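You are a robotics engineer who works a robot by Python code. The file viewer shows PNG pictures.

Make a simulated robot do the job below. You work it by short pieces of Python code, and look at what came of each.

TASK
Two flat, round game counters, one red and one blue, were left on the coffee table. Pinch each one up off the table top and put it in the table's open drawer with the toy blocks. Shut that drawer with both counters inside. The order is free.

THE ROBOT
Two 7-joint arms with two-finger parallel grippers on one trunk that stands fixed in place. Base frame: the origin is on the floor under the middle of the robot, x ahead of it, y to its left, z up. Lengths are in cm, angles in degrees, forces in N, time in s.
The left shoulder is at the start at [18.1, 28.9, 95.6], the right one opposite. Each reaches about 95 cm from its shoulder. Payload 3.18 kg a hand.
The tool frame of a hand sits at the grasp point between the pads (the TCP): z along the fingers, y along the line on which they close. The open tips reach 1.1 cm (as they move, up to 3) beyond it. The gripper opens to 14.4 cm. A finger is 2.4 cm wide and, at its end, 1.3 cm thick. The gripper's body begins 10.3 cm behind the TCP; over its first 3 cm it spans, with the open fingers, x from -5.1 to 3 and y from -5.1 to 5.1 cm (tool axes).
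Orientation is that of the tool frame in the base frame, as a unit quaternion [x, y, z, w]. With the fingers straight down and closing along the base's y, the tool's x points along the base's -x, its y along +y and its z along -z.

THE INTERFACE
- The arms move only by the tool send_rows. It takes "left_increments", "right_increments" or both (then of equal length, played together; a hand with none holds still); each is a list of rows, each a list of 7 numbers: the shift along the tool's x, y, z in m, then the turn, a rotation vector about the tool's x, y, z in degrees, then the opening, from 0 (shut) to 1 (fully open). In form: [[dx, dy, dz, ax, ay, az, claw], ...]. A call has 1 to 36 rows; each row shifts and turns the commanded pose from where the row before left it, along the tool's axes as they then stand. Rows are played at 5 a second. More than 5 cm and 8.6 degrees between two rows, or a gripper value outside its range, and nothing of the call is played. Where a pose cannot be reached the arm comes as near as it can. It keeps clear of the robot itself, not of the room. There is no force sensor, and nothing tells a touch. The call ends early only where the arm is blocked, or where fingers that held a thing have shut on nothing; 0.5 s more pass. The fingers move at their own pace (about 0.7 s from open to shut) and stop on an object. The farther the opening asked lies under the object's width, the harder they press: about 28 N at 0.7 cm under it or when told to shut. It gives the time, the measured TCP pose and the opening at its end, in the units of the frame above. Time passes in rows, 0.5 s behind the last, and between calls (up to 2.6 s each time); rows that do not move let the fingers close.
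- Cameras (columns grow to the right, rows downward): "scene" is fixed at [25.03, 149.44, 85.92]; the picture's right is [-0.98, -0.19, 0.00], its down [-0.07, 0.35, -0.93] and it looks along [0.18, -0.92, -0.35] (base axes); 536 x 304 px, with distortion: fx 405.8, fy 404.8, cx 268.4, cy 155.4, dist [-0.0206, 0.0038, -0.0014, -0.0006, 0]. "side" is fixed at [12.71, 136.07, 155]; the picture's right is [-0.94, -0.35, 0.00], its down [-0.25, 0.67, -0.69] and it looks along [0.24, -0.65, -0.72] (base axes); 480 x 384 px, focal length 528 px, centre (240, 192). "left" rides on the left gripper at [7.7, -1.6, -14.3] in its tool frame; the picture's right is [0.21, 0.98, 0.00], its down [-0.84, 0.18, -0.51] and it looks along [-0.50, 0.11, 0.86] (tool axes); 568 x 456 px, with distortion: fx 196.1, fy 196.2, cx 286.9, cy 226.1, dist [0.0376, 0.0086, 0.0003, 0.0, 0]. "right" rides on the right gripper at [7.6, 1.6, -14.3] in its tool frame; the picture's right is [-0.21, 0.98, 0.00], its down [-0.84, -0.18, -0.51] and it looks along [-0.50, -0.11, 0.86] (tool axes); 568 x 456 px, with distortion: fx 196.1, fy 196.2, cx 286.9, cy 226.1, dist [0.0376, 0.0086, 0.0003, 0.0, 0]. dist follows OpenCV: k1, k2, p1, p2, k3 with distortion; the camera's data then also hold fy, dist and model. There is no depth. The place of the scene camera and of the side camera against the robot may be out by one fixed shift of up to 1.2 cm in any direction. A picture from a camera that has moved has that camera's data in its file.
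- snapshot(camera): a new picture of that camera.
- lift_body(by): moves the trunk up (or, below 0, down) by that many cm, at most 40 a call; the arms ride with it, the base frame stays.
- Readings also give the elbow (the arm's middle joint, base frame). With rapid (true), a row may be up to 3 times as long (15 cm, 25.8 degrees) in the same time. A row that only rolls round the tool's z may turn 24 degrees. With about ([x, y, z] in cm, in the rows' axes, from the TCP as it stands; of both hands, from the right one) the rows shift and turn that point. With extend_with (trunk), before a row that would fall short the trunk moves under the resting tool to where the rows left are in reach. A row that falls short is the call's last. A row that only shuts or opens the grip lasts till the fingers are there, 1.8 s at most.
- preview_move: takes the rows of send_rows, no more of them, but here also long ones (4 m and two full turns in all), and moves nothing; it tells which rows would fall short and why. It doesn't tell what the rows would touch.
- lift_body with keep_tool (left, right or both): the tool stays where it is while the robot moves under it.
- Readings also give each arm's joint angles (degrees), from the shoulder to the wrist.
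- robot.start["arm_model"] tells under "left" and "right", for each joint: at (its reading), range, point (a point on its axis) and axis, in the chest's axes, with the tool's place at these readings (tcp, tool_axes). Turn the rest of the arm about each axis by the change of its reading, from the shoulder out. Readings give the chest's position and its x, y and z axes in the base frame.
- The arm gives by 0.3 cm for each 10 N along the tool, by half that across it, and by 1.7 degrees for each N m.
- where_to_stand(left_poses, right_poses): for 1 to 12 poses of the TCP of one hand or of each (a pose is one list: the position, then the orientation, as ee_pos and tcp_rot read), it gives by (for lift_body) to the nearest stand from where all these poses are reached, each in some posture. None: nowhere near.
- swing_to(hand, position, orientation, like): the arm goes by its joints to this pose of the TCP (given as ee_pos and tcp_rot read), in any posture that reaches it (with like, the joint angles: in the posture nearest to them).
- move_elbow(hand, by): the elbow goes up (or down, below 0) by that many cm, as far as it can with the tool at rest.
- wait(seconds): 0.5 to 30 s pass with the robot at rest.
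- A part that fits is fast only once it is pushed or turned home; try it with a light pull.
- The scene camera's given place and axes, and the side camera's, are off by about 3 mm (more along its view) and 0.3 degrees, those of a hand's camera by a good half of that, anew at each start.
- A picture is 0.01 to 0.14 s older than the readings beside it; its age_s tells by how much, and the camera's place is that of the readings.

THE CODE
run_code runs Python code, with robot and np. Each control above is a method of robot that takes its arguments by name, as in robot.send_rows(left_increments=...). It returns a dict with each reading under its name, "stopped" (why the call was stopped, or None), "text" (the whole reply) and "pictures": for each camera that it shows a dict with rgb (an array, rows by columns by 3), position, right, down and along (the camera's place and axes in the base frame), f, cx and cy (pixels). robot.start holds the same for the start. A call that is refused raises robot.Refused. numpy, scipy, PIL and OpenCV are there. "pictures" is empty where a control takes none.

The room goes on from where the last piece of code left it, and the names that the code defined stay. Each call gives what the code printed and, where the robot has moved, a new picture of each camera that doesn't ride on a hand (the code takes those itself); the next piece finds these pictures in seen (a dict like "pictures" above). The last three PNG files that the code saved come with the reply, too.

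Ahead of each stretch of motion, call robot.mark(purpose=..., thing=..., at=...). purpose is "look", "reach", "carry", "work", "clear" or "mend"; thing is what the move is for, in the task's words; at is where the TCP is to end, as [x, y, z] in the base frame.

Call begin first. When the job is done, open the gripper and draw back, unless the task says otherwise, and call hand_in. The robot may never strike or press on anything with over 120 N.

Request:
begin()

```text
The code runs in /workdir/runs/start0.
clock: 0.0
left_ee_pos: [40.53, 51.39, 70.58]
left_tcp_rot: [0.0, 1.0, 0.0, -0.001]
left_grip_width: 14.41
left_joint angles: [-22.8, 69.4, 69.5, 136.8, 130.8, -124.4, 71.1]
left_elbow: [9.52, 63.86, 90.38]
right_ee_pos: [56.9, 6.0, 74.23]
right_tcp_rot: [0.002, 1.0, 0.001, 0.0]
right_grip_width: 14.37
right_joint angles: [132.8, 2.9, -86.8, 94.3, -124.8, 113.9, -125.8]
right_elbow: [54.67, -27.21, 97.18]
trunk travel left (down, up): [-4.9, 32.0]
chest position: [16.51, -0.07, 96.99]
chest axes: [[0.7622, 0.0, -0.6474], [0.0, 1.0, 0.0], [0.6474, 0.0, 0.7622]]
at 0 s; pictures: scene, side
```

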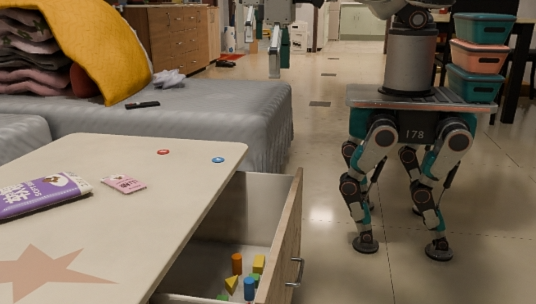

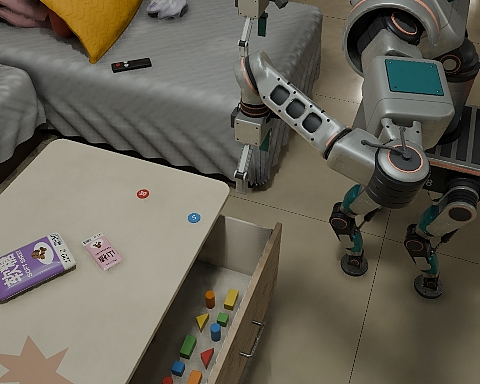

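```python
from PIL import Image
import cv2
print(robot.start.keys())
for k,v in robot.start.items():
    if k not in('pictures',): print(k,v)
P={}
for c in ['scene','side','left','right']:
    r=robot.snapshot(camera=c)
    P[c]=r['pictures'][c]
    print(c,{k:v for k,v in P[c].items() if k!='rgb'})
def save(p,name,s=2,box=None):
    im=Image.fromarray(np.asarray(p['rgb']).astype('uint8'))
    if box: im=im.crop(box)
    im.resize((int(im.width*s),int(im.height*s)),Image.BICUBIC).save(name)
save(P['scene'],'a.png',3);save(P['side'],'b.png',3);save(P['left'],'c.png',2)
```

```text
dict_keys(['stopped', 'text', 'clock', 'left_ee_pos', 'left_tcp_rot', 'left_grip_width', 'left_joint angles', 'left_elbow', 'right_ee_pos', 'right_tcp_rot', 'right_grip_width', 'right_joint angles', 'right_elbow', 'trunk travel left (down, up)', 'chest position', 'chest axes', 'pictures', 'arm_model'])
stopped None
text clock: 0.0
left_ee_pos: [40.53, 51.39, 70.58]
left_tcp_rot: [0.0, 1.0, 0.0, -0.001]
left_grip_width: 14.41
left_joint angles: [-22.8, 69.4, 69.5, 136.8, 130.8, -124.4, 71.1]
left_elbow: [9.52, 63.86, 90.38]
right_ee_pos: [56.9, 6.0, 74.23]
right_tcp_rot: [0.002, 1.0, 0.001, 0.0]
right_grip_width: 14.37
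right_joint angles: [132.8, 2.9, -86.8, 94.3, -124.8, 113.9, -125.8]
right_elbow: [54.67, -27.21, 97.18]
trunk travel left (down, up): [-4.9, 32.0]
chest position: [16.51, -0.07, 96.99]
chest axes: [[0.7622, 0.0, -0.6474], [0.0, 1.0, 0.0], [0.6474, 0.0, 0.7622]]
clock 0.0
left_ee_pos [40.53, 51.39, 70.58]
left_tcp_rot [0.0, 1.0, 0.0, -0.001]
left_grip_width 14.41
left_joint angles [-22.8, 69.4, 69.5, 136.8, 130.8, -124.4, 71.1]
left_elbow [9.52, 63.86, 90.38]
right_ee_pos [56.9, 6.0, 74.23]
right_tcp_rot [0.002, 1.0, 0.001, 0.0]
right_grip_width 14.37
right_joint angles [132.8, 2.9, -86.8, 94.3, -124.8, 113.9, -125.8]
right_elbow [54.67, -27.21, 97.18]
trunk travel left (down, up) [-4.9, 32.0]
chest position [16.51, -0.07, 96.99]
chest axes [[0.7622, 0.0, -0.6474], [0.0, 1.0, 0.0], [0.6474, 0.0, 0.7622]]
arm_model {'left': {'at': [-22.78, 69.45, 69.54, 136.75, 130.75, -124.38, 71.06], 'range': [[-66.0, 170.0], [-23.0, 147.0], [-147.0, 147.0], [2.0, 144.0], [-164.0, 164.0], [-164.0, 164.0], [-172.0, 172.0]], 'point': [[2.0, 21.56, 0.0], [2.0, 28.86, 0.0], [0.52, 39.08, -3.53], [-0.88, 63.97, -9.67], [6.28, 61.81, -1.34], [18.91, 51.38, 14.59], [22.47, 51.38, 10.4]], 'axis': [[0.0, -1.0, 0.0], [0.922, 0.0, -0.3873], [0.1359, -0.9364, 0.3236], [0.737, -0.1227, -0.6646], [-0.5526, 0.4567, -0.6971], [-0.9483, -0.2802, -0.1493], [-0.6476, 0.0004, 0.762]], 'slides': [False, False, False, False, False, False, False], 'tcp': [35.16, 51.37, -4.54], 'tool_axes': [[-0.762, 0.0008, -0.6476], [0.0009, 1.0, 0.0002], [0.6476, -0.0004, -0.762]]}, 'right': {'at': [132.75, 2.9, -86.79, 94.27, -124.84, 113.86, -125.84], 'range': [[-66.0, 170.0], [-23.0, 147.0], [-147.0, 147.0], [2.0, 144.0], [-164.0, 164.0], [-164.0, 164.0], [-172.0, 172.0]], 'point': [[2.0, -21.56, 0.0], [2.0, -28.86, 0.0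], [10.01, -29.41, 7.4], [28.69, -27.58, 24.91], [30.38, -16.77, 27.31], [29.11, 6.03, 27.88], [32.67, 6.04, 23.68]], 'axis': [[0.0, -1.0, 0.0], [0.6788, 0.0, -0.7343], [0.7334, -0.0505, 0.678], [-0.6798, -0.056, 0.7312], [-0.0555, 0.9981, 0.0247], [-0.2111, 0.51, -0.8339], [0.6469, 0.0017, -0.7626]], 'slides': [False, False, False, False, False, False, False], 'tcp': [45.35, 6.08, 8.74], 'tool_axes': [[-0.7626, 0.0031, -0.6469], [0.0012, 1.0, 0.0033], [0.6469, 0.0017, -0.7626]]}}
scene {'position': array([ 25.03, 149.44,  85.92]), 'right': array([-0.9819, -0.1892,  0.    ]), 'down': array([-0.0672,  0.3485, -0.9349]), 'along': array([ 0.1769, -0.918 , -0.3549]), 'f': 405.8, 'cx': 268.4, 'cy': 155.4, 'fy': 404.8, 'dist': array([-0.0206,  0.0038, -0.0014, -0.0006,  0.    ]), 'model': 'radial', 'age_s': 0.095}
side {'position': array([ 12.71, 136.07, 155.  ]), 'right': array([-0.9359, -0.3522,  0.    ]), 'down': array([-0.2538,  0.6744, -0.6934]), 'along': array([ 0.2442, -0.6489, -0.7206]), 'f': 527.5, 'cx': 240.0, 'cy': 192.0, 'age_s': 0.116}
left {'position': array([32.7 , 49.7 , 84.95]), 'right': array([-2.101e-01,  9.776e-01, -4.000e-04]), 'down': array([0.8427, 0.1813, 0.507 ]), 'along': array([ 0.4957,  0.1061, -0.862 ]), 'f': 196.1, 'cx': 286.9, 'cy': 226.1, 'fy': 196.2, 'dist': array([0.0376, 0.0086, 0.0003, 0.    , 0.    ]), 'model': 'radial', 'age_s': 0.099}
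right {'position': array([49.23,  7.73, 88.49]), 'right': array([0.2112, 0.9774, 0.002 ]), 'down': array([ 0.8426, -0.1831,  0.5064]), 'along': array([ 0.4954, -0.1053, -0.8623]), 'f': 196.1, 'cx': 286.9, 'cy': 226.1, 'fy': 196.2, 'dist': array([0.0376, 0.0086, 0.0003, 0.    , 0.    ]), 'model': 'radial', 'age_s': 0.12}
at 0 s; pictures: a.png, b.png, c.png
```

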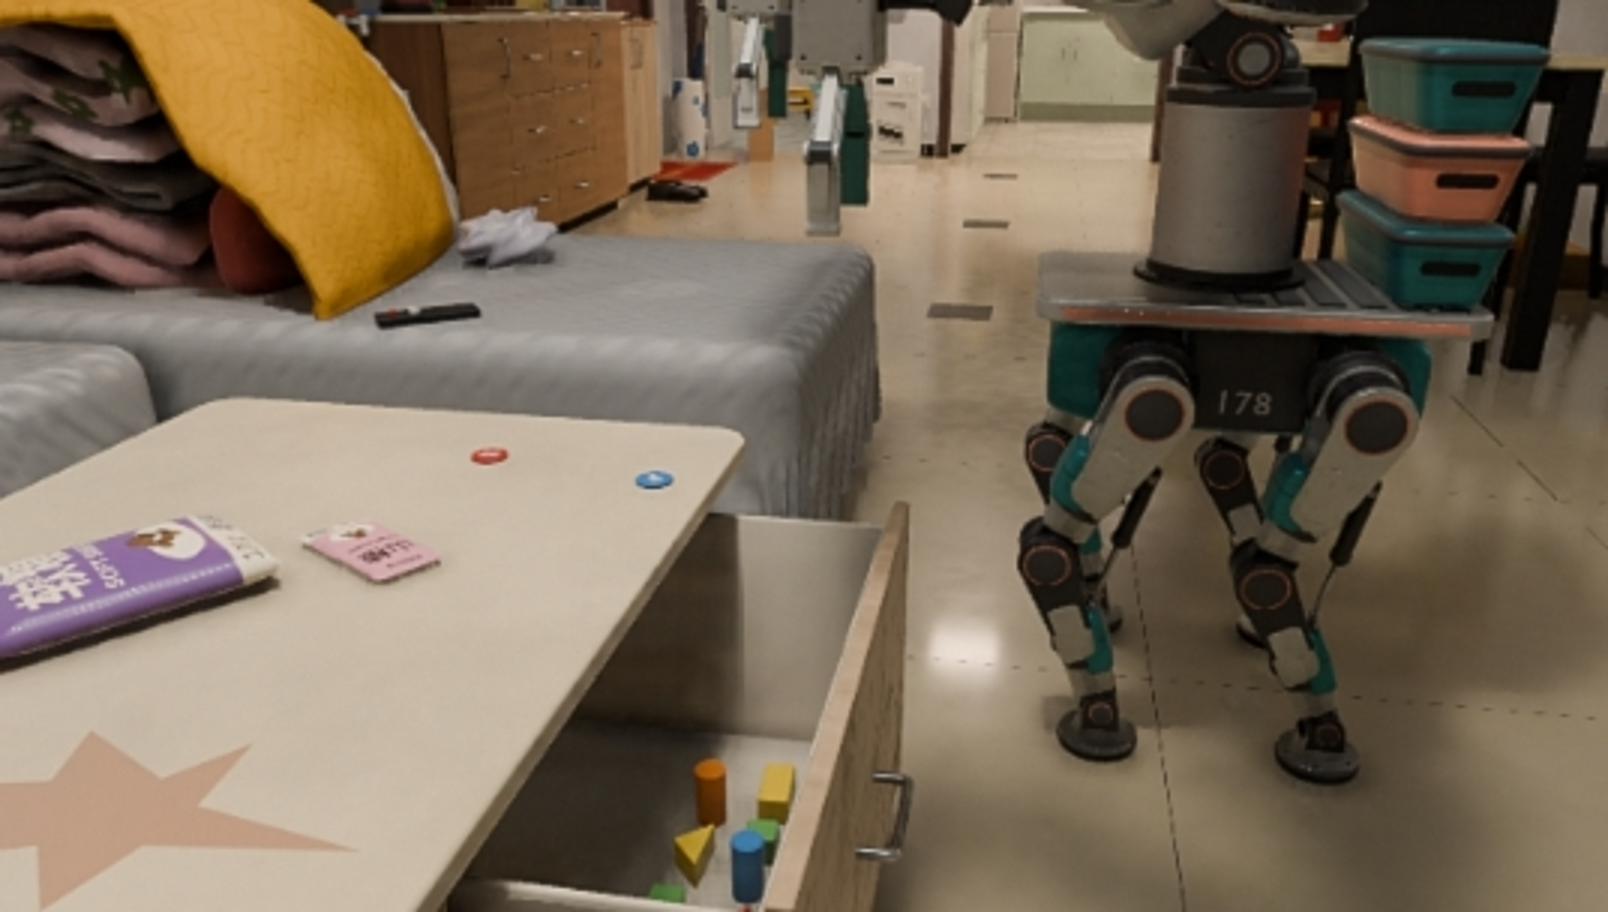

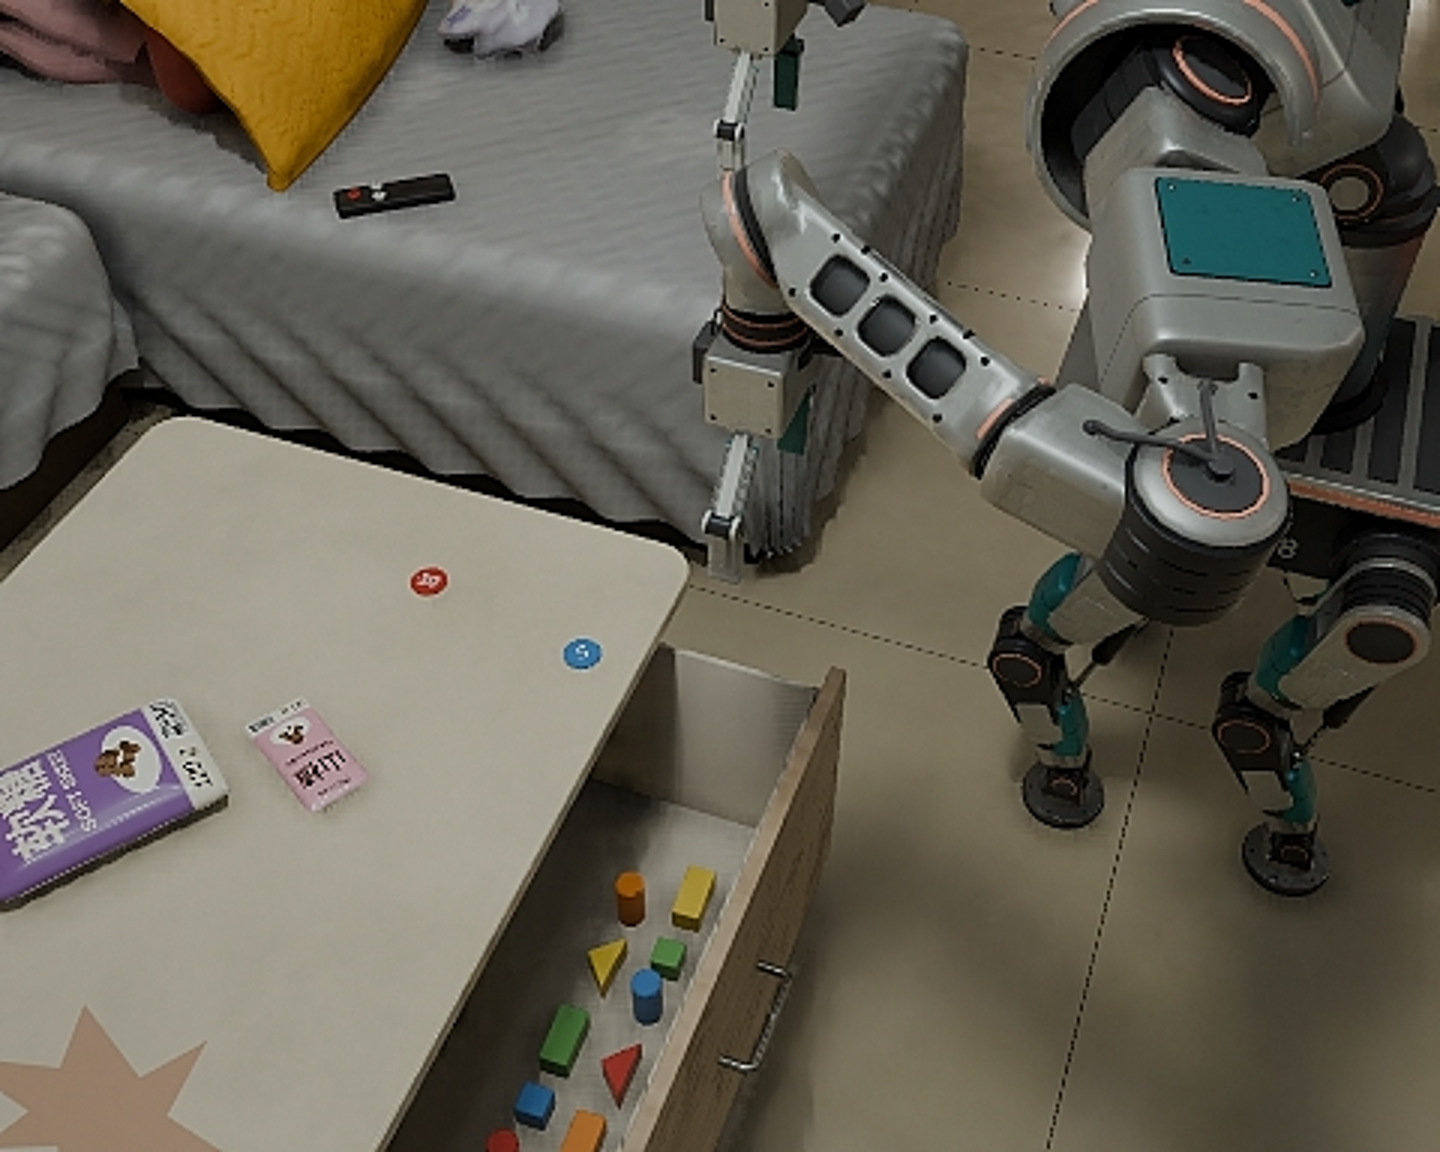

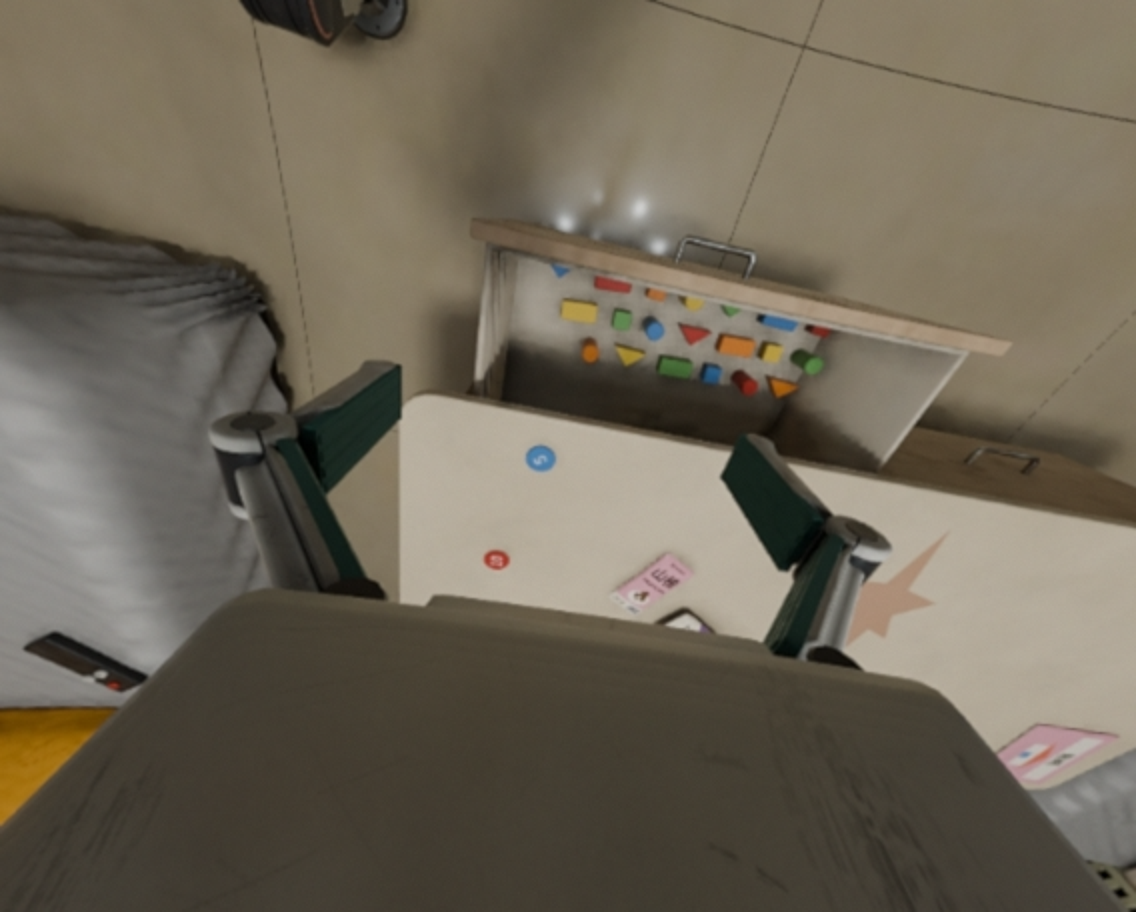

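```python
from scipy.spatial.transform import Rotation as R
def ray(p,u,v):
    K=np.array([[p['f'],0,p['cx']],[0,p.get('fy',p['f']),p['cy']],[0,0,1.]])
    d=np.array(p.get('dist',np.zeros(5)),float)
    x,y=cv2.undistortPoints(np.array([[[u,v]]],float),K,d)[0,0]
    r=x*np.array(p['right'])+y*np.array(p['down'])+np.array(p['along'])
    return np.array(p['position'],float),r/np.linalg.norm(r)
def proj(p,X):
    K=np.array([[p['f'],0,p['cx']],[0,p.get('fy',p['f']),p['cy']],[0,0,1.]])
    d=np.array(p.get('dist',np.zeros(5)),float)
    X=np.atleast_2d(np.array(X,float))-p['position']
    Y=np.stack([X@p['right'],X@p['down'],X@p['along']],1)
    return cv2.projectPoints(Y,np.zeros(3),np.zeros(3),K,d)[0][:,0]
def tri(obs):
    A=np.zeros((3,3));b=np.zeros(3);rs=[]
    for p,u,v in obs:
        o,r=ray(p,u,v);M=np.eye(3)-np.outer(r,r);A+=M;b+=M@o;rs.append((o,r))
    X=np.linalg.solve(A,b)
    return X,[round(float(np.linalg.norm(np.cross(X-o,r))),2) for o,r in rs]
def onz(p,u,v,z):
    o,r=ray(p,u,v);return o+r*(z-o[2])/r[2]
def blob(p,u,v,rad,col):
    a=np.asarray(p['rgb']).astype(float)
    u0,v0=int(u-rad),int(v-rad)
    w=a[v0:v0+2*rad+1,u0:u0+2*rad+1]
    s=(w[...,0]-w[...,1]) if col=='r' else (w[...,2]-w[...,0])
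    bg=np.median(np.concatenate([s[0],s[-1],s[:,0],s[:,-1]]))
    s=s-bg
    big=cv2.resize(s,None,fx=8,fy=8,interpolation=cv2.INTER_CUBIC)
    m=(big>0.4*np.percentile(big,99.5)).astype('uint8')
    cs,_=cv2.findContours(m,cv2.RETR_EXTERNAL,cv2.CHAIN_APPROX_NONE)
    c=cv2.convexHull(np.concatenate([c for c in cs if len(c)>30]))
    mm=np.zeros_like(m);cv2.fillPoly(mm,[c],1)
    c=cv2.findContours(mm,cv2.RETR_EXTERNAL,cv2.CHAIN_APPROX_NONE)[0][0]
    (x,y),(A,B),an=cv2.fitEllipse(c)
    return (u0+(x+.5)/8-.5,v0+(y+.5)/8-.5),(A/8,B/8,an)
gu={'r':{'scene':(163,152),'side':(143,194),'left':(248,280)},'b':{'scene':(218,160),'side':(194,218),'left':(270,229)}}
for col in 'rb':
    obs=[]
    for c,(u,v) in gu[col].items():
        (uu,vv),e=blob(P[c],u,v,12,col);print(col,c,uu,vv,e);obs.append((P[c],uu,vv))
    print(tri(obs),tri(obs[:2]),tri(obs[1:]),tri(obs[::2]))
save(P['right'],'a.png',2)
save(P['left'],'b.png',5,(200,90,520,300))
save(P['scene'],'c.png',8,(140,125,310,215))
```

```text
r scene 162.77190780639648 151.5021095275879 (5.353442668914795, 13.268780708312988, 85.56473541259766)
r side 142.55038928985596 193.36566829681396 (9.306473731994629, 12.820562362670898, 79.00365447998047)
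r left 247.8072509765625 279.5339765548706 (9.871336936950684, 13.305965423583984, 95.56981658935547)
(array([75.63385277, 47.55389372, 45.14901403]), [0.33, 0.37, 0.59]) (array([75.60429753, 47.94945811, 45.66580165]), [0.13, 0.13]) (array([76.04052415, 47.36235238, 44.44898766]), [0.39, 0.39]) (array([75.3405642 , 47.58031366, 45.20470676]), [0.43, 0.43])
b scene 217.62885284423828 159.3989372253418 (5.789727687835693, 12.956510543823242, 86.87232971191406)
b side 193.58472061157227 217.41505813598633 (10.150565147399902, 12.795832633972168, 83.55746459960938)
b left 269.883957862854 228.91573238372803 (13.106000900268555, 15.082649230957031, 96.2327880859375)
(array([57.95454031, 50.87456768, 45.3170433 ]), [0.35, 0.46, 0.74]) (array([58.10347097, 51.29037504, 45.81441104]), [0.12, 0.12]) (array([58.13672009, 50.72123109, 44.64606344]), [0.55, 0.55]) (array([57.67488873, 50.85136593, 45.36208126]), [0.52, 0.52])
at 0 s; pictures: a.png, b.png, c.png
```

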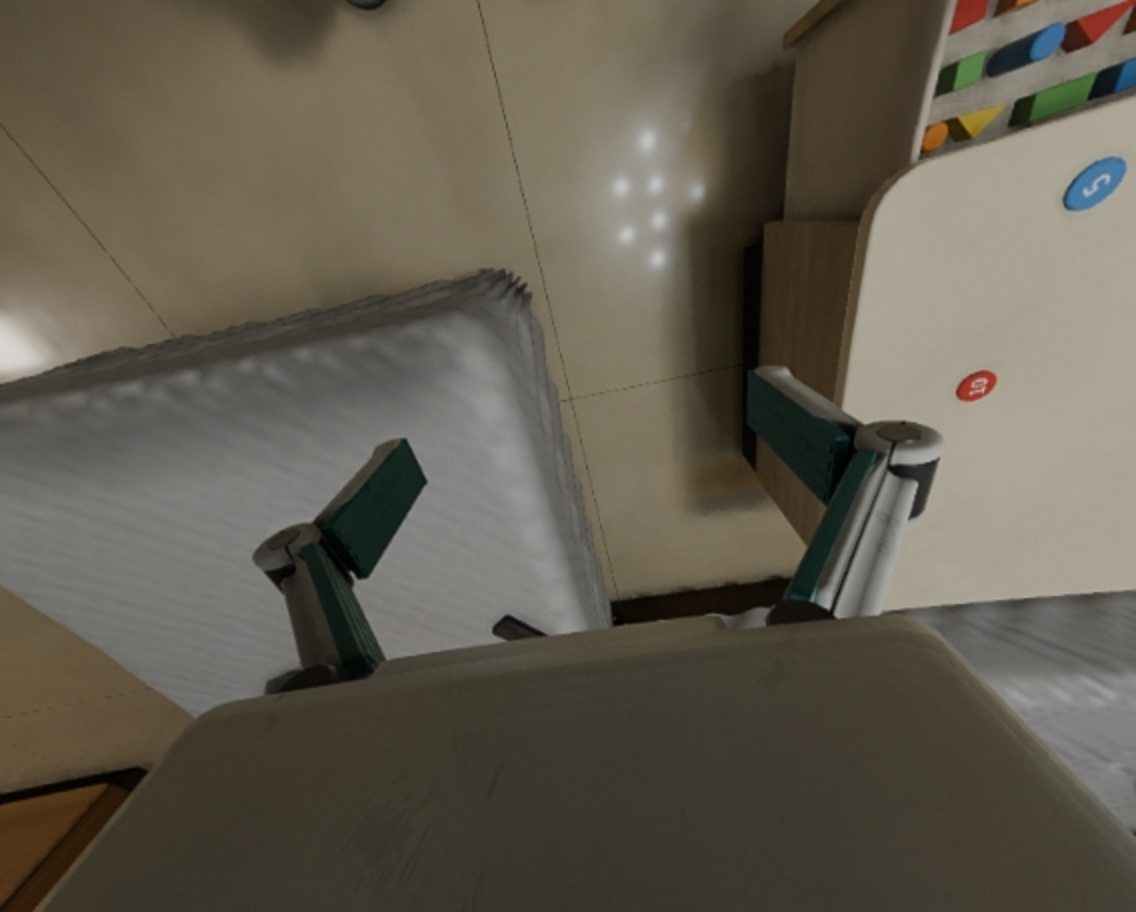

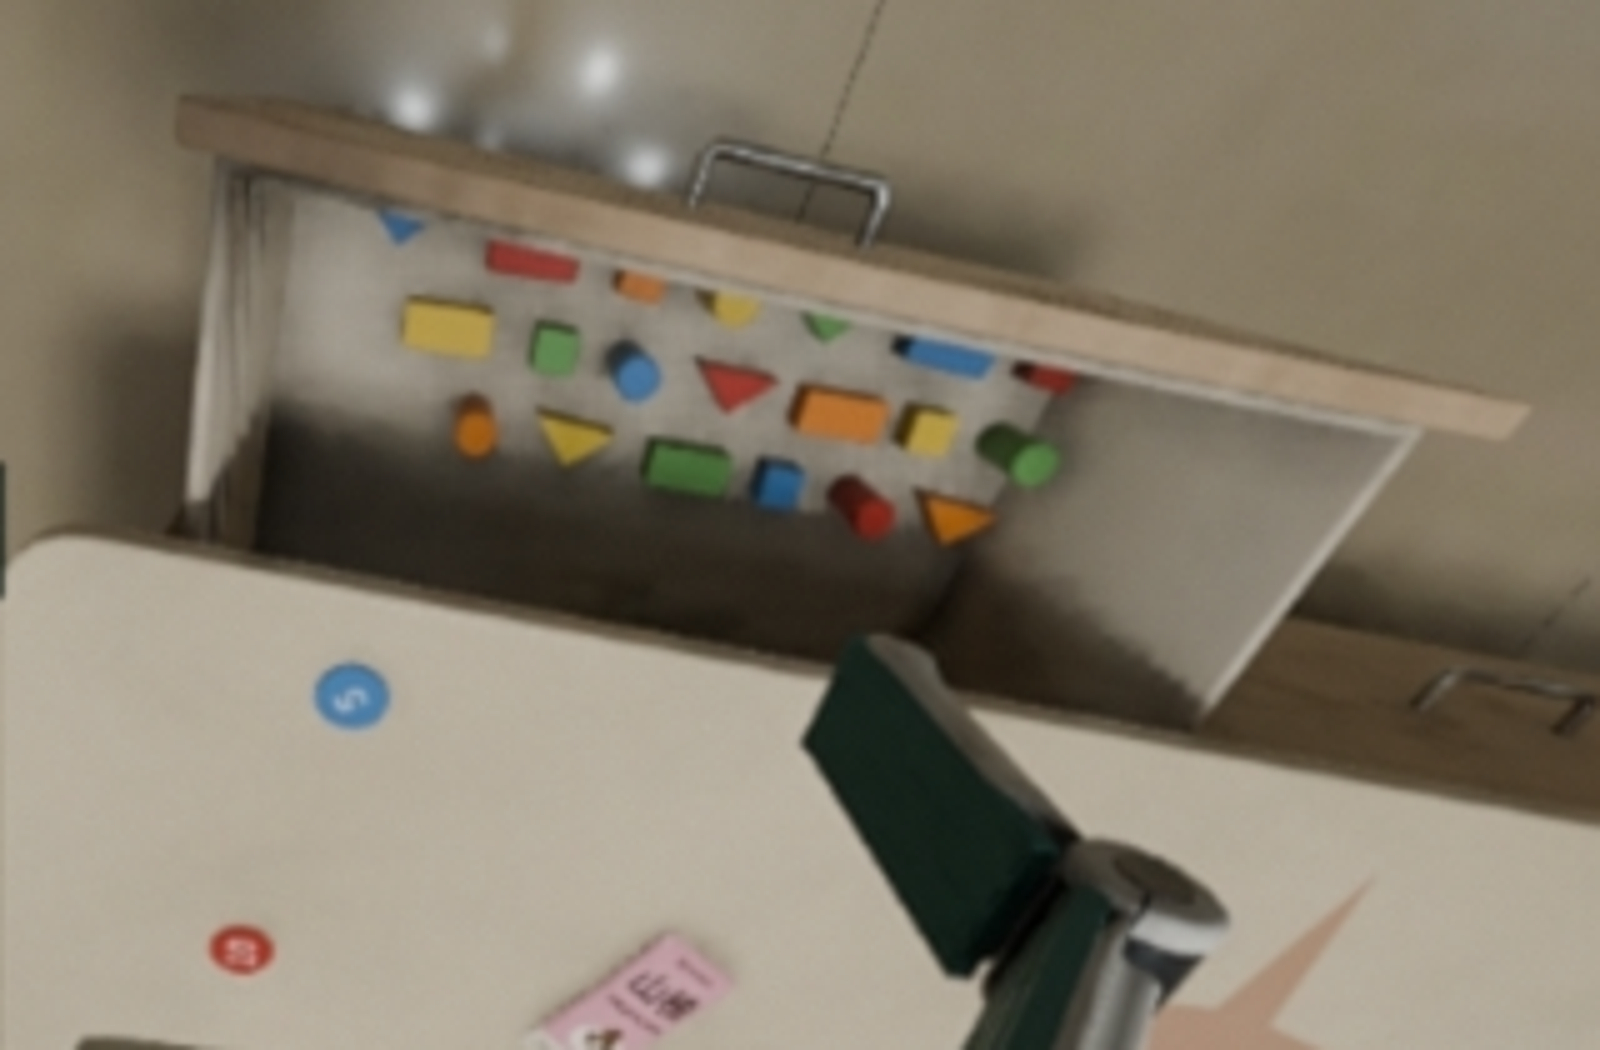

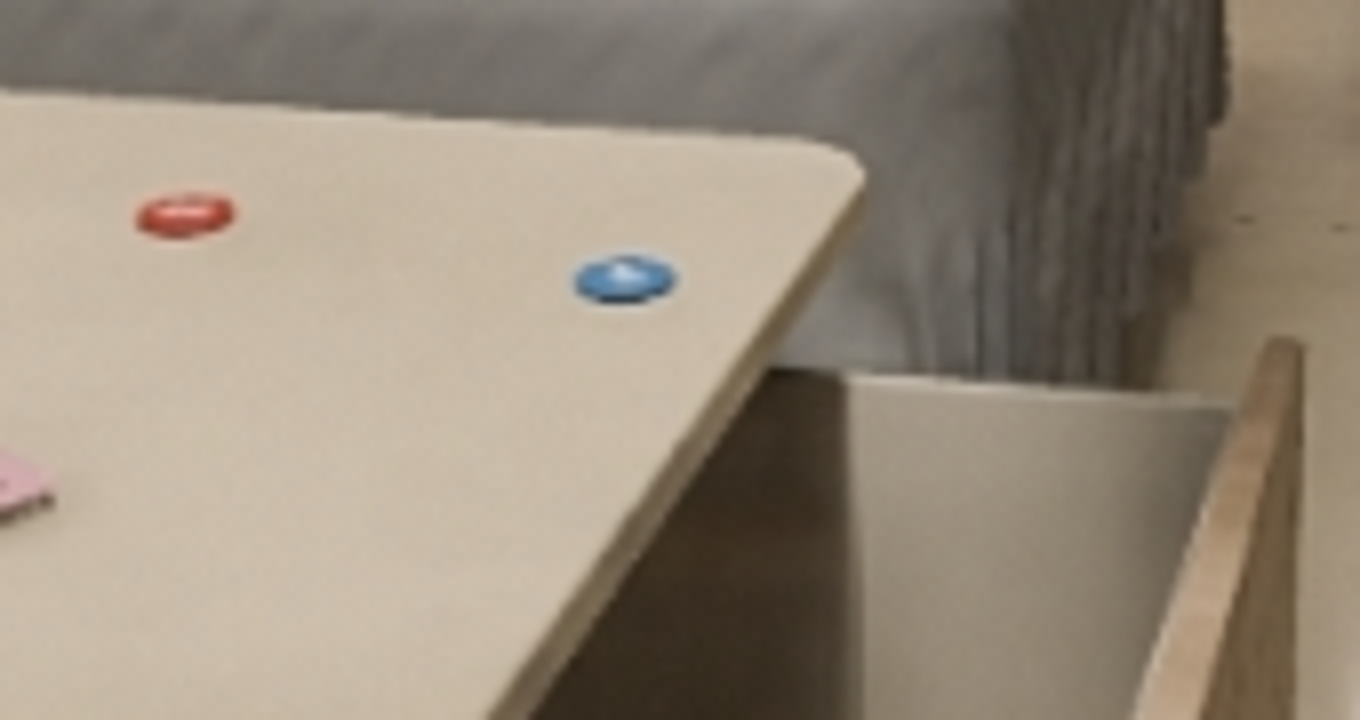

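```python
gu['r']['right']=(488,193);gu['b']['right']=(547,92)
O={}
for col in 'rb':
    O[col]={}
    for c,(u,v) in gu[col].items():
        (uu,vv),e=blob(P[c],u,v,19 if c=='right' else 12,col);O[col][c]=(uu,vv)
    print(col,O[col]['right'],tri([(P[c],*O[col][c]) for c in('left','right')]),tri([(P[c],*O[col][c]) for c in O[col]]))
def T(**k): 
    X,e=tri([(P[c],*uv) for c,uv in k.items()]);return np.round(X,1),e
s3=lambda u,v:((u+.5)/3-.5,(v+.5)/3-.5)
l5=lambda u,v:((u+.5)/5-.5+200,(v+.5)/5-.5+90)
s2=lambda u,v:((u+.5)/2-.5,(v+.5)/2-.5)
print('front top outer corner right',T(scene=s3(908,503),side=s3(845,671),left=l5(181,97)))
print('front top inner corner right',T(scene=s3(895,502),side=s3(831,668),left=l5(178,143)))
print('handle R',T(scene=s3(908,779),side=s3(789,972),left=l5(716,149)))
print('handle L',T(scene=s3(896,855),side=s3(750,1066),left=l5(885,188)))
print('handle R base',T(scene=s3(874,777),side=s3(759,965),left=l5(693,207)))
print('orange cyl top',T(scene=s3(710,767),side=s3(629,883),left=l5(476,436),right=s2(935,136)))
print('blue cyl top',T(scene=s3(747,840),side=s3(647,981),left=l5(637,380),right=s2(1048,40)))
print('yellow top',T(scene=s3(778,779),side=s3(694,892),left=l5(447,330)))
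print('yellow tri top',T(scene=s3(695,843),side=s3(607,959),left=l5(574,438)))
for nm,uv in [('edge',(100,541)),('edge',(500,622)),('edge',(800,676)),('edge',(1200,740)),('edge',(1590,826))]: print(nm,onz(P['left'],*l5(*uv),45).round(1))
for uv in [(181,97),(178,143),(1528,408),(1505,440)]: print('front',onz(P['left'],*l5(*uv),42.5).round(1))
for z in (39,41):
  for uv in [(222,160),(188,500),(1418,432),(1200,720)]: print('side',onz(P['left'],*l5(*uv),z).round(1))
for z in (12,14,16):
  print('floor corner',onz(P['side'],*s3(755,828),z).round(1),onz(P['side'],*s3(598,780),z).round(1),onz(P['scene'],*s3(808,741),z).round(1),onz(P['left'],*l5(295,195),z).round(1),onz(P['left'],*l5(258,540),z).round(1),onz(P['left'],*l5(1060,390),z).round(1),onz(P['left'],*l5(925,630),z).round(1))
save(P['side'],'a.png',7,(130,170,310,384))
save(P['right'],'b.png',6,(360,0,568,220))
```

```text
r (488.00929832458496, 192.6168327331543) (array([74.64348775, 47.66271781, 45.6015673 ]), [0.25, 0.25]) (array([75.2877825 , 47.86256845, 45.43642912]), [0.28, 0.52, 0.64, 0.34])
b (547.2517566680908, 91.44825553894043) (array([57.16998641, 50.88663725, 45.62635763]), [0.24, 0.24]) (array([57.72540216, 51.06207511, 45.53735943]), [0.37, 0.59, 0.7, 0.34])
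front top outer corner right (array([35.6, 40.3, 40.7]), [0.37, 0.51, 0.86])
front top inner corner right (array([37. , 40.3, 40.6]), [0.26, 0.52, 0.72])
handle R (array([32.6, 64.5, 26.1]), [0.23, 0.43, 0.66])
handle L (array([32.6, 74.1, 25.8]), [0.06, 0.7, 0.75])
handle R base (array([35.4, 64.5, 25.7]), [0.25, 0.49, 0.72])
orange cyl top (array([51.7, 56.6, 19.1]), [0.38, 0.69, 0.7, 0.36])
blue cyl top (array([45.9, 66.2, 19. ]), [0.35, 0.65, 0.65, 0.38])
yellow top (array([46.1, 53.4, 16.1]), [0.35, 0.65, 0.78])
yellow tri top (array([51.4, 63.7, 15.9]), [0.3, 0.53, 0.76])
edge [51.8 38.9 45. ]
edge [51.9 56.8 45. ]
edge [51.7 71.2 45. ]
edge [51.1 90.9 45. ]
edge [ 51.8 111.   45. ]
front [34.7 40.5 42.5]
front [36.2 40.5 42.5]
front [34.9 96.  42.5]
front [36.2 96.2 42.5]
side [36.7 41.5 39. ]
side [51.6 41.3 39. ]
side [36.8 96.2 39. ]
side [52.7 96.3 39. ]
side [36.5 41.9 41. ]
side [50.7 41.7 41. ]
side [36.6 94.2 41. ]
side [51.8 94.3 41. ]
floor corner [44.4 41.5 12. ] [62.9 41.6 12. ] [46.  39.8 12. ] [40.  41.6 12. ] [64.8 42.1 12. ] [41.2 97.5 12. ] [61.2 97.2 12. ]
floor corner [43.9 42.8 14. ] [62.2 42.9 14. ] [45.4 42.8 14. ] [39.8 41.9 14. ] [63.9 42.3 14. ] [41.  96.2 14. ] [60.4 95.9 14. ]
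floor corner [43.5 44.1 16. ] [61.5 44.2 16. ] [44.8 45.7 16. ] [39.6 42.1 16. ] [63.  42.5 16. ] [40.8 94.9 16. ] [59.6 94.6 16. ]
at 0 s; pictures: a.png, b.png
```

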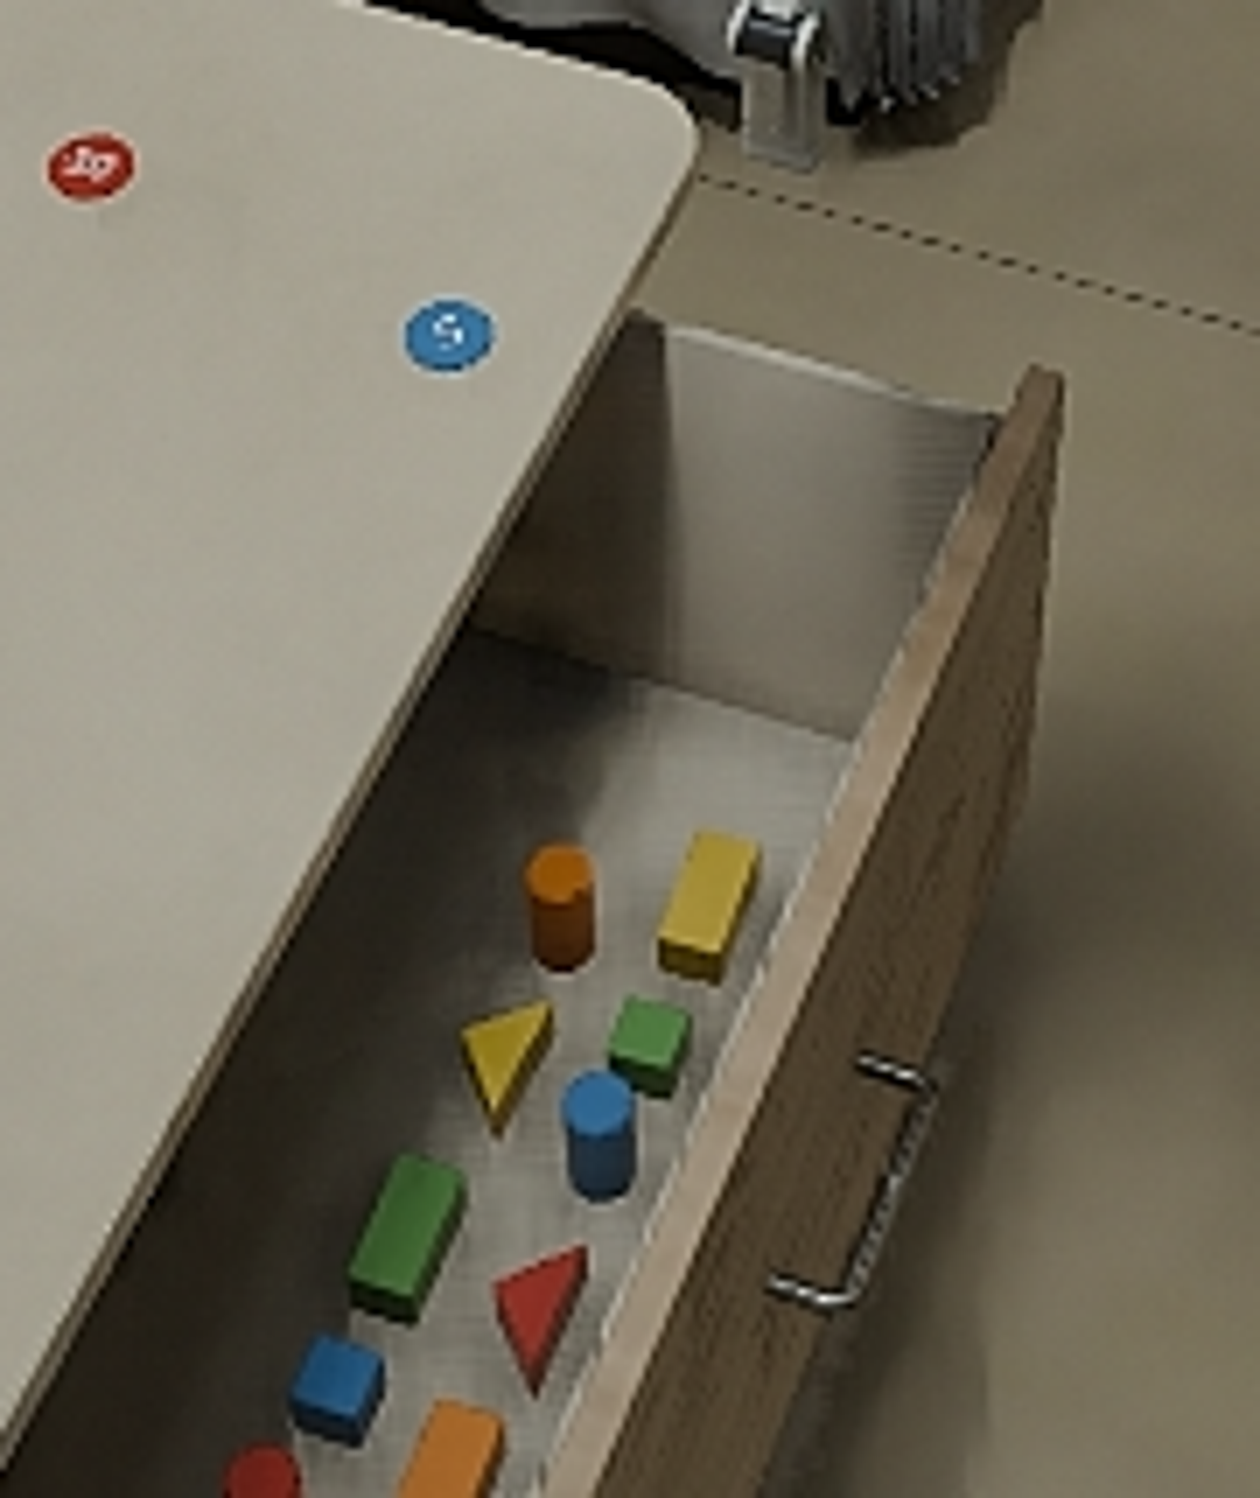

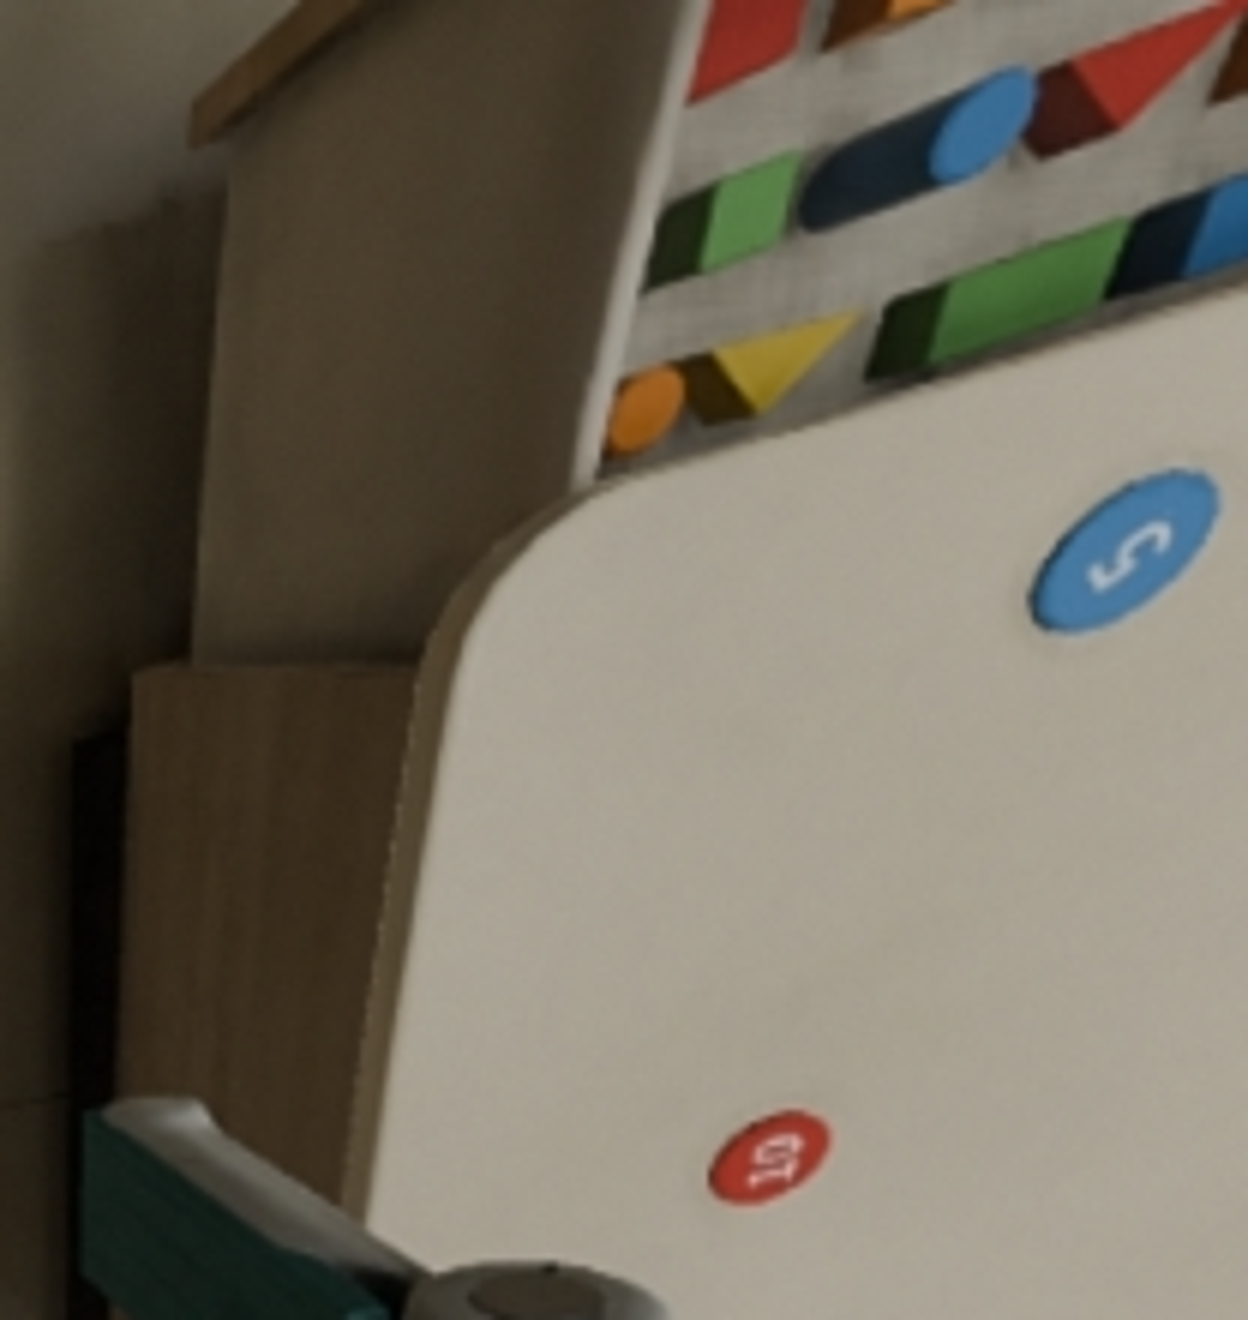

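```python
from scipy.spatial.transform import Slerp
for nm,uv in [('blue tri',(378,213)),('blue tri',(425,228)),('blue tri',(400,245)),('yel',(406,298)),('yel',(402,345)),('red',(488,245)),('red',(486,268))]: print(nm,onz(P['left'],*l5(*uv),16).round(1))
R0=R.from_quat([0,1,0,0])
def ori(yaw=0,tx=0,ty=0): return R.from_euler('y',ty,degrees=True)*R.from_euler('x',tx,degrees=True)*R.from_euler('z',yaw,degrees=True)*R0
RG=ori(-90);print(RG.as_matrix().round(2))
cur=dict(p=np.array(robot.start['left_ee_pos'],float),r=R.from_quat(robot.start['left_tcp_rot']),g=14.4)
def rows_from(poses,c=None):
    c=c or cur;p,r=c['p'],c['r'];rows=[]
    for q,s,g in poses:
        q=np.array(q,float)
        rows.append([*(r.inv().apply(q-p)/100),*(r.inv()*s).as_rotvec(degrees=True),float(np.clip(g/14.4,0,1))]);p,r=q,s
    return [[float(x) for x in w] for w in rows]
def pv(poses): print(robot.preview_move(left_increments=rows_from(poses))['text'])
pv([((57.3,50.9,53),RG,6),((57.3,50.9,48.3),RG,6),((57.3,50.9,53),RG,6),((44.3,48,53),RG,6),((44.3,48,30),RG,6),((45,48,20),RG,6),((45,48,16.5),RG,6)])
pv([((57.3,50.9,53),RG,6),((74.7,47.7,53),RG,6),((74.7,47.7,48.3),RG,6)])
print(robot.where_to_stand(left_poses=[[74.7,47.7,48.3,*RG.as_quat()],[45,48,16.5,*RG.as_quat()],[49,46,16.5,*ori(-90,-8,-8).as_quat()]])['text'])
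save(P['side'],'a.png',7,(210,30,370,200))
save(P['scene'],'b.png',10,(225,0,345,90))
```

```text
blue tri [39.5 47.3 16. ]
blue tri [39.7 50.4 16. ]
blue tri [41. 49. 16.]
yel [44. 50. 16.]
yel [47.  50.3 16. ]
red [39.8 54.6 16. ]
red [41.1 54.8 16. ]
[[-0.  1.  0.]
 [ 1.  0.  0.]
 [ 0.  0. -1.]]
every row is in reach
every row is in reach
by: 0.0
at 0 s; pictures: scene, side, a.png, b.png
```

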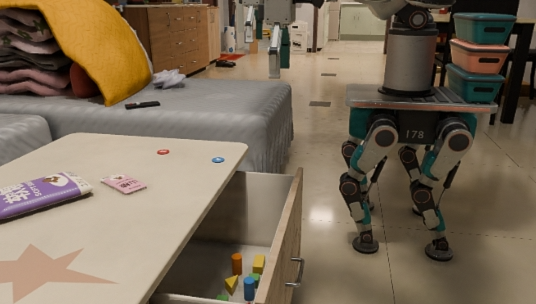

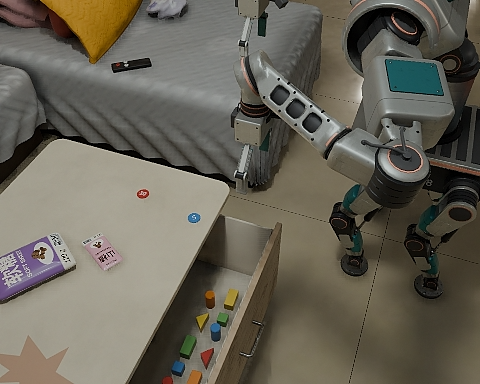

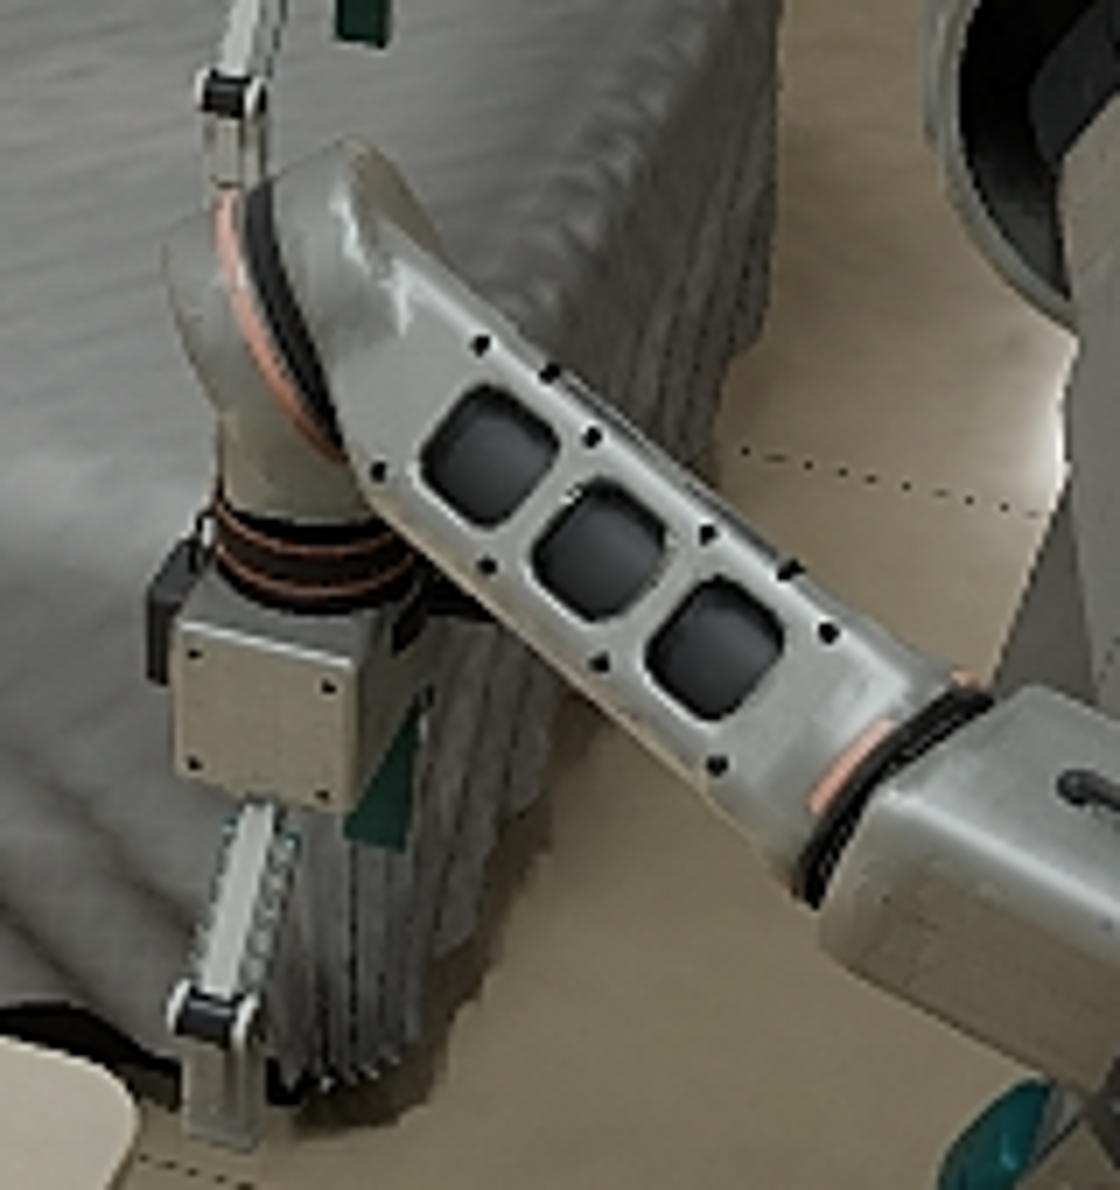

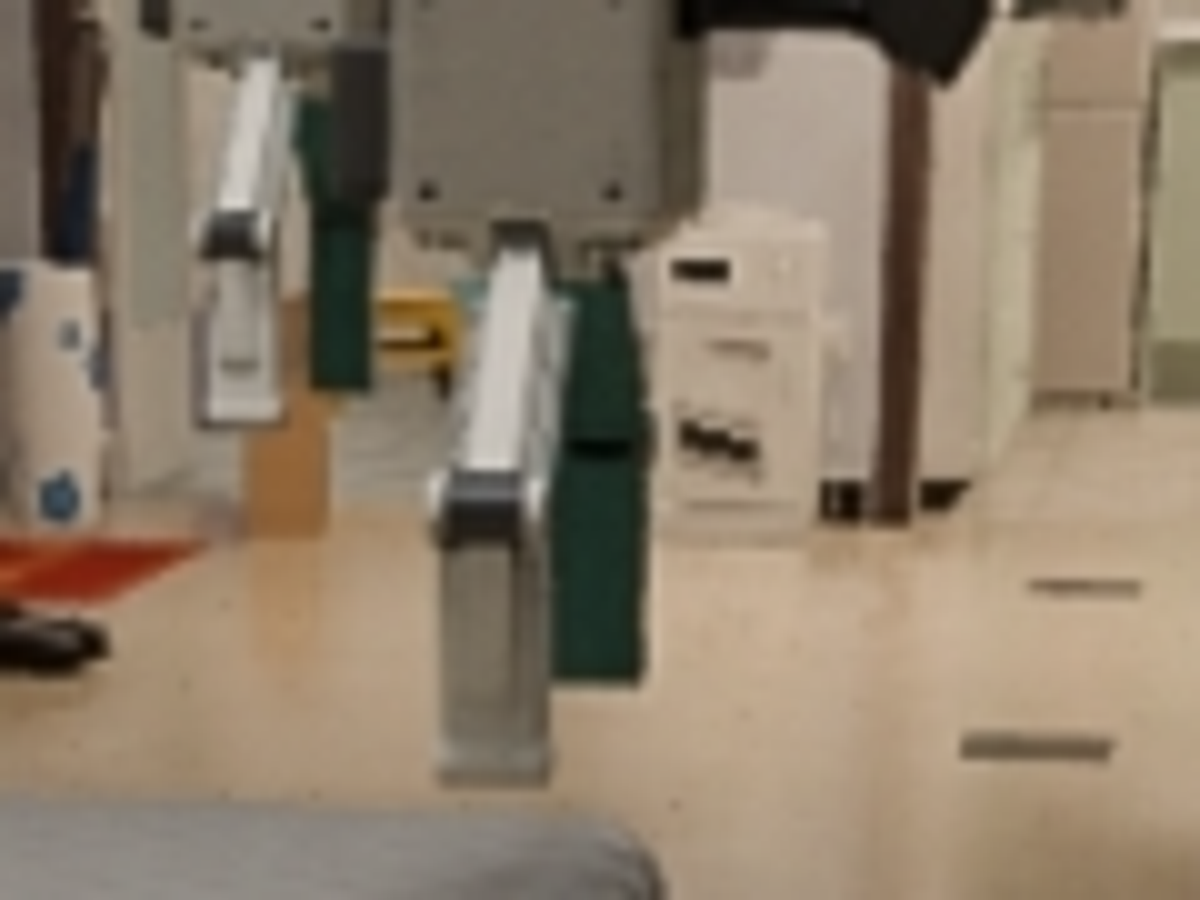

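```python
def prof(n,ramp=2):
    w=np.array([min(1,(i+1)/(ramp+1),(n-i)/(ramp+1)) for i in range(n)]);return np.cumsum(w)/w.sum()
def path(pts,r1=None,g=None,step=3.5,astep=7.5,rad=4,ramp=2,c=None,rwin=(0,1),gwin=(0,1)):
    c=c or cur
    pts=[c['p']]+[np.array(q,float) for q in pts]
    r1=c['r'] if r1 is None else r1; g=c['g'] if g is None else g
    D=[pts[0]]
    for a,b,d in zip(pts,pts[1:],pts[2:]):
        k=min(rad,np.linalg.norm(b-a)*.5,np.linalg.norm(d-b)*.5)
        A=b+(a-b)/np.linalg.norm(a-b)*k;B=b+(d-b)/np.linalg.norm(d-b)*k
        D+=[(1-t)**2*A+2*t*(1-t)*b+t*t*B for t in np.linspace(0,1,12)]
    D=np.array(D+[pts[-1]]);s=np.r_[0,np.cumsum(np.linalg.norm(np.diff(D,axis=0),axis=1)+1e-9)]
    ang=np.degrees((c['r'].inv()*r1).magnitude())/(rwin[1]-rwin[0])
    n=1
    while True:
        t=prof(n,ramp);m=np.diff(np.r_[0,t]).max()
        if m*s[-1]<=step and m*ang<=astep:break
        n+=1
    sl=Slerp([0,1],R.concatenate([c['r'],r1]))
    w=lambda u,W:float(np.clip((u-W[0])/(W[1]-W[0]),0,1))
    return [(np.array([np.interp(u*s[-1],s,D[:,i]) for i in range(3)]),sl(w(u,rwin)),c['g']+(g-c['g'])*w(u,gwin)) for u in t]
def end(ps): return dict(p=ps[-1][0],r=ps[-1][1],g=ps[-1][2])
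def go(poses,**k):
    global last
    last=robot.send_rows(left_increments=rows_from(poses),**k)
    cur.update(p=np.array(poses[-1][0],float),r=poses[-1][1],g=poses[-1][2])
    print(len(poses),'rows; stopped',last['stopped'],'t',last['clock'])
    print(' pos',last['left_ee_pos'],'err',(np.array(last['left_ee_pos'])-cur['p']).round(2),'rot err',(R.from_quat(last['left_tcp_rot'])*cur['r'].inv()).as_rotvec(degrees=True).round(2),'grip',last['left_grip_width'])
    print(' q',last['left_joint angles'],'elbow',last['left_elbow'],'chest',last['chest position'])
    return last
def snap(c): return robot.snapshot(camera=c)['pictures'][c]
ps=path([(54,51,62),(57.3,50.9,53)],RG,5.0,rad=6)
pv(ps)
robot.mark(purpose='reach',thing='blue counter',at=[57.3,50.9,53])
go(ps)
L1=snap('left');S1=snap('scene');D1=snap('side')
save(L1,'a.png',2);save(S1,'b.png',6,(150,0,330,190))
```

```text
every row is in reach
15 rows; stopped None t 3.8
 pos [57.17, 50.78, 53.25] err [-0.13 -0.12  0.25] rot err [ 0.   -0.32  0.  ] grip 4.9
 q [-34.5, 107.9, 42.8, 104.5, 104.0, -66.6, -40.1] elbow [31.59, 63.01, 96.58] chest [16.58, -0.08, 96.72]
at 4 s; pictures: scene, side, a.png, b.png
```

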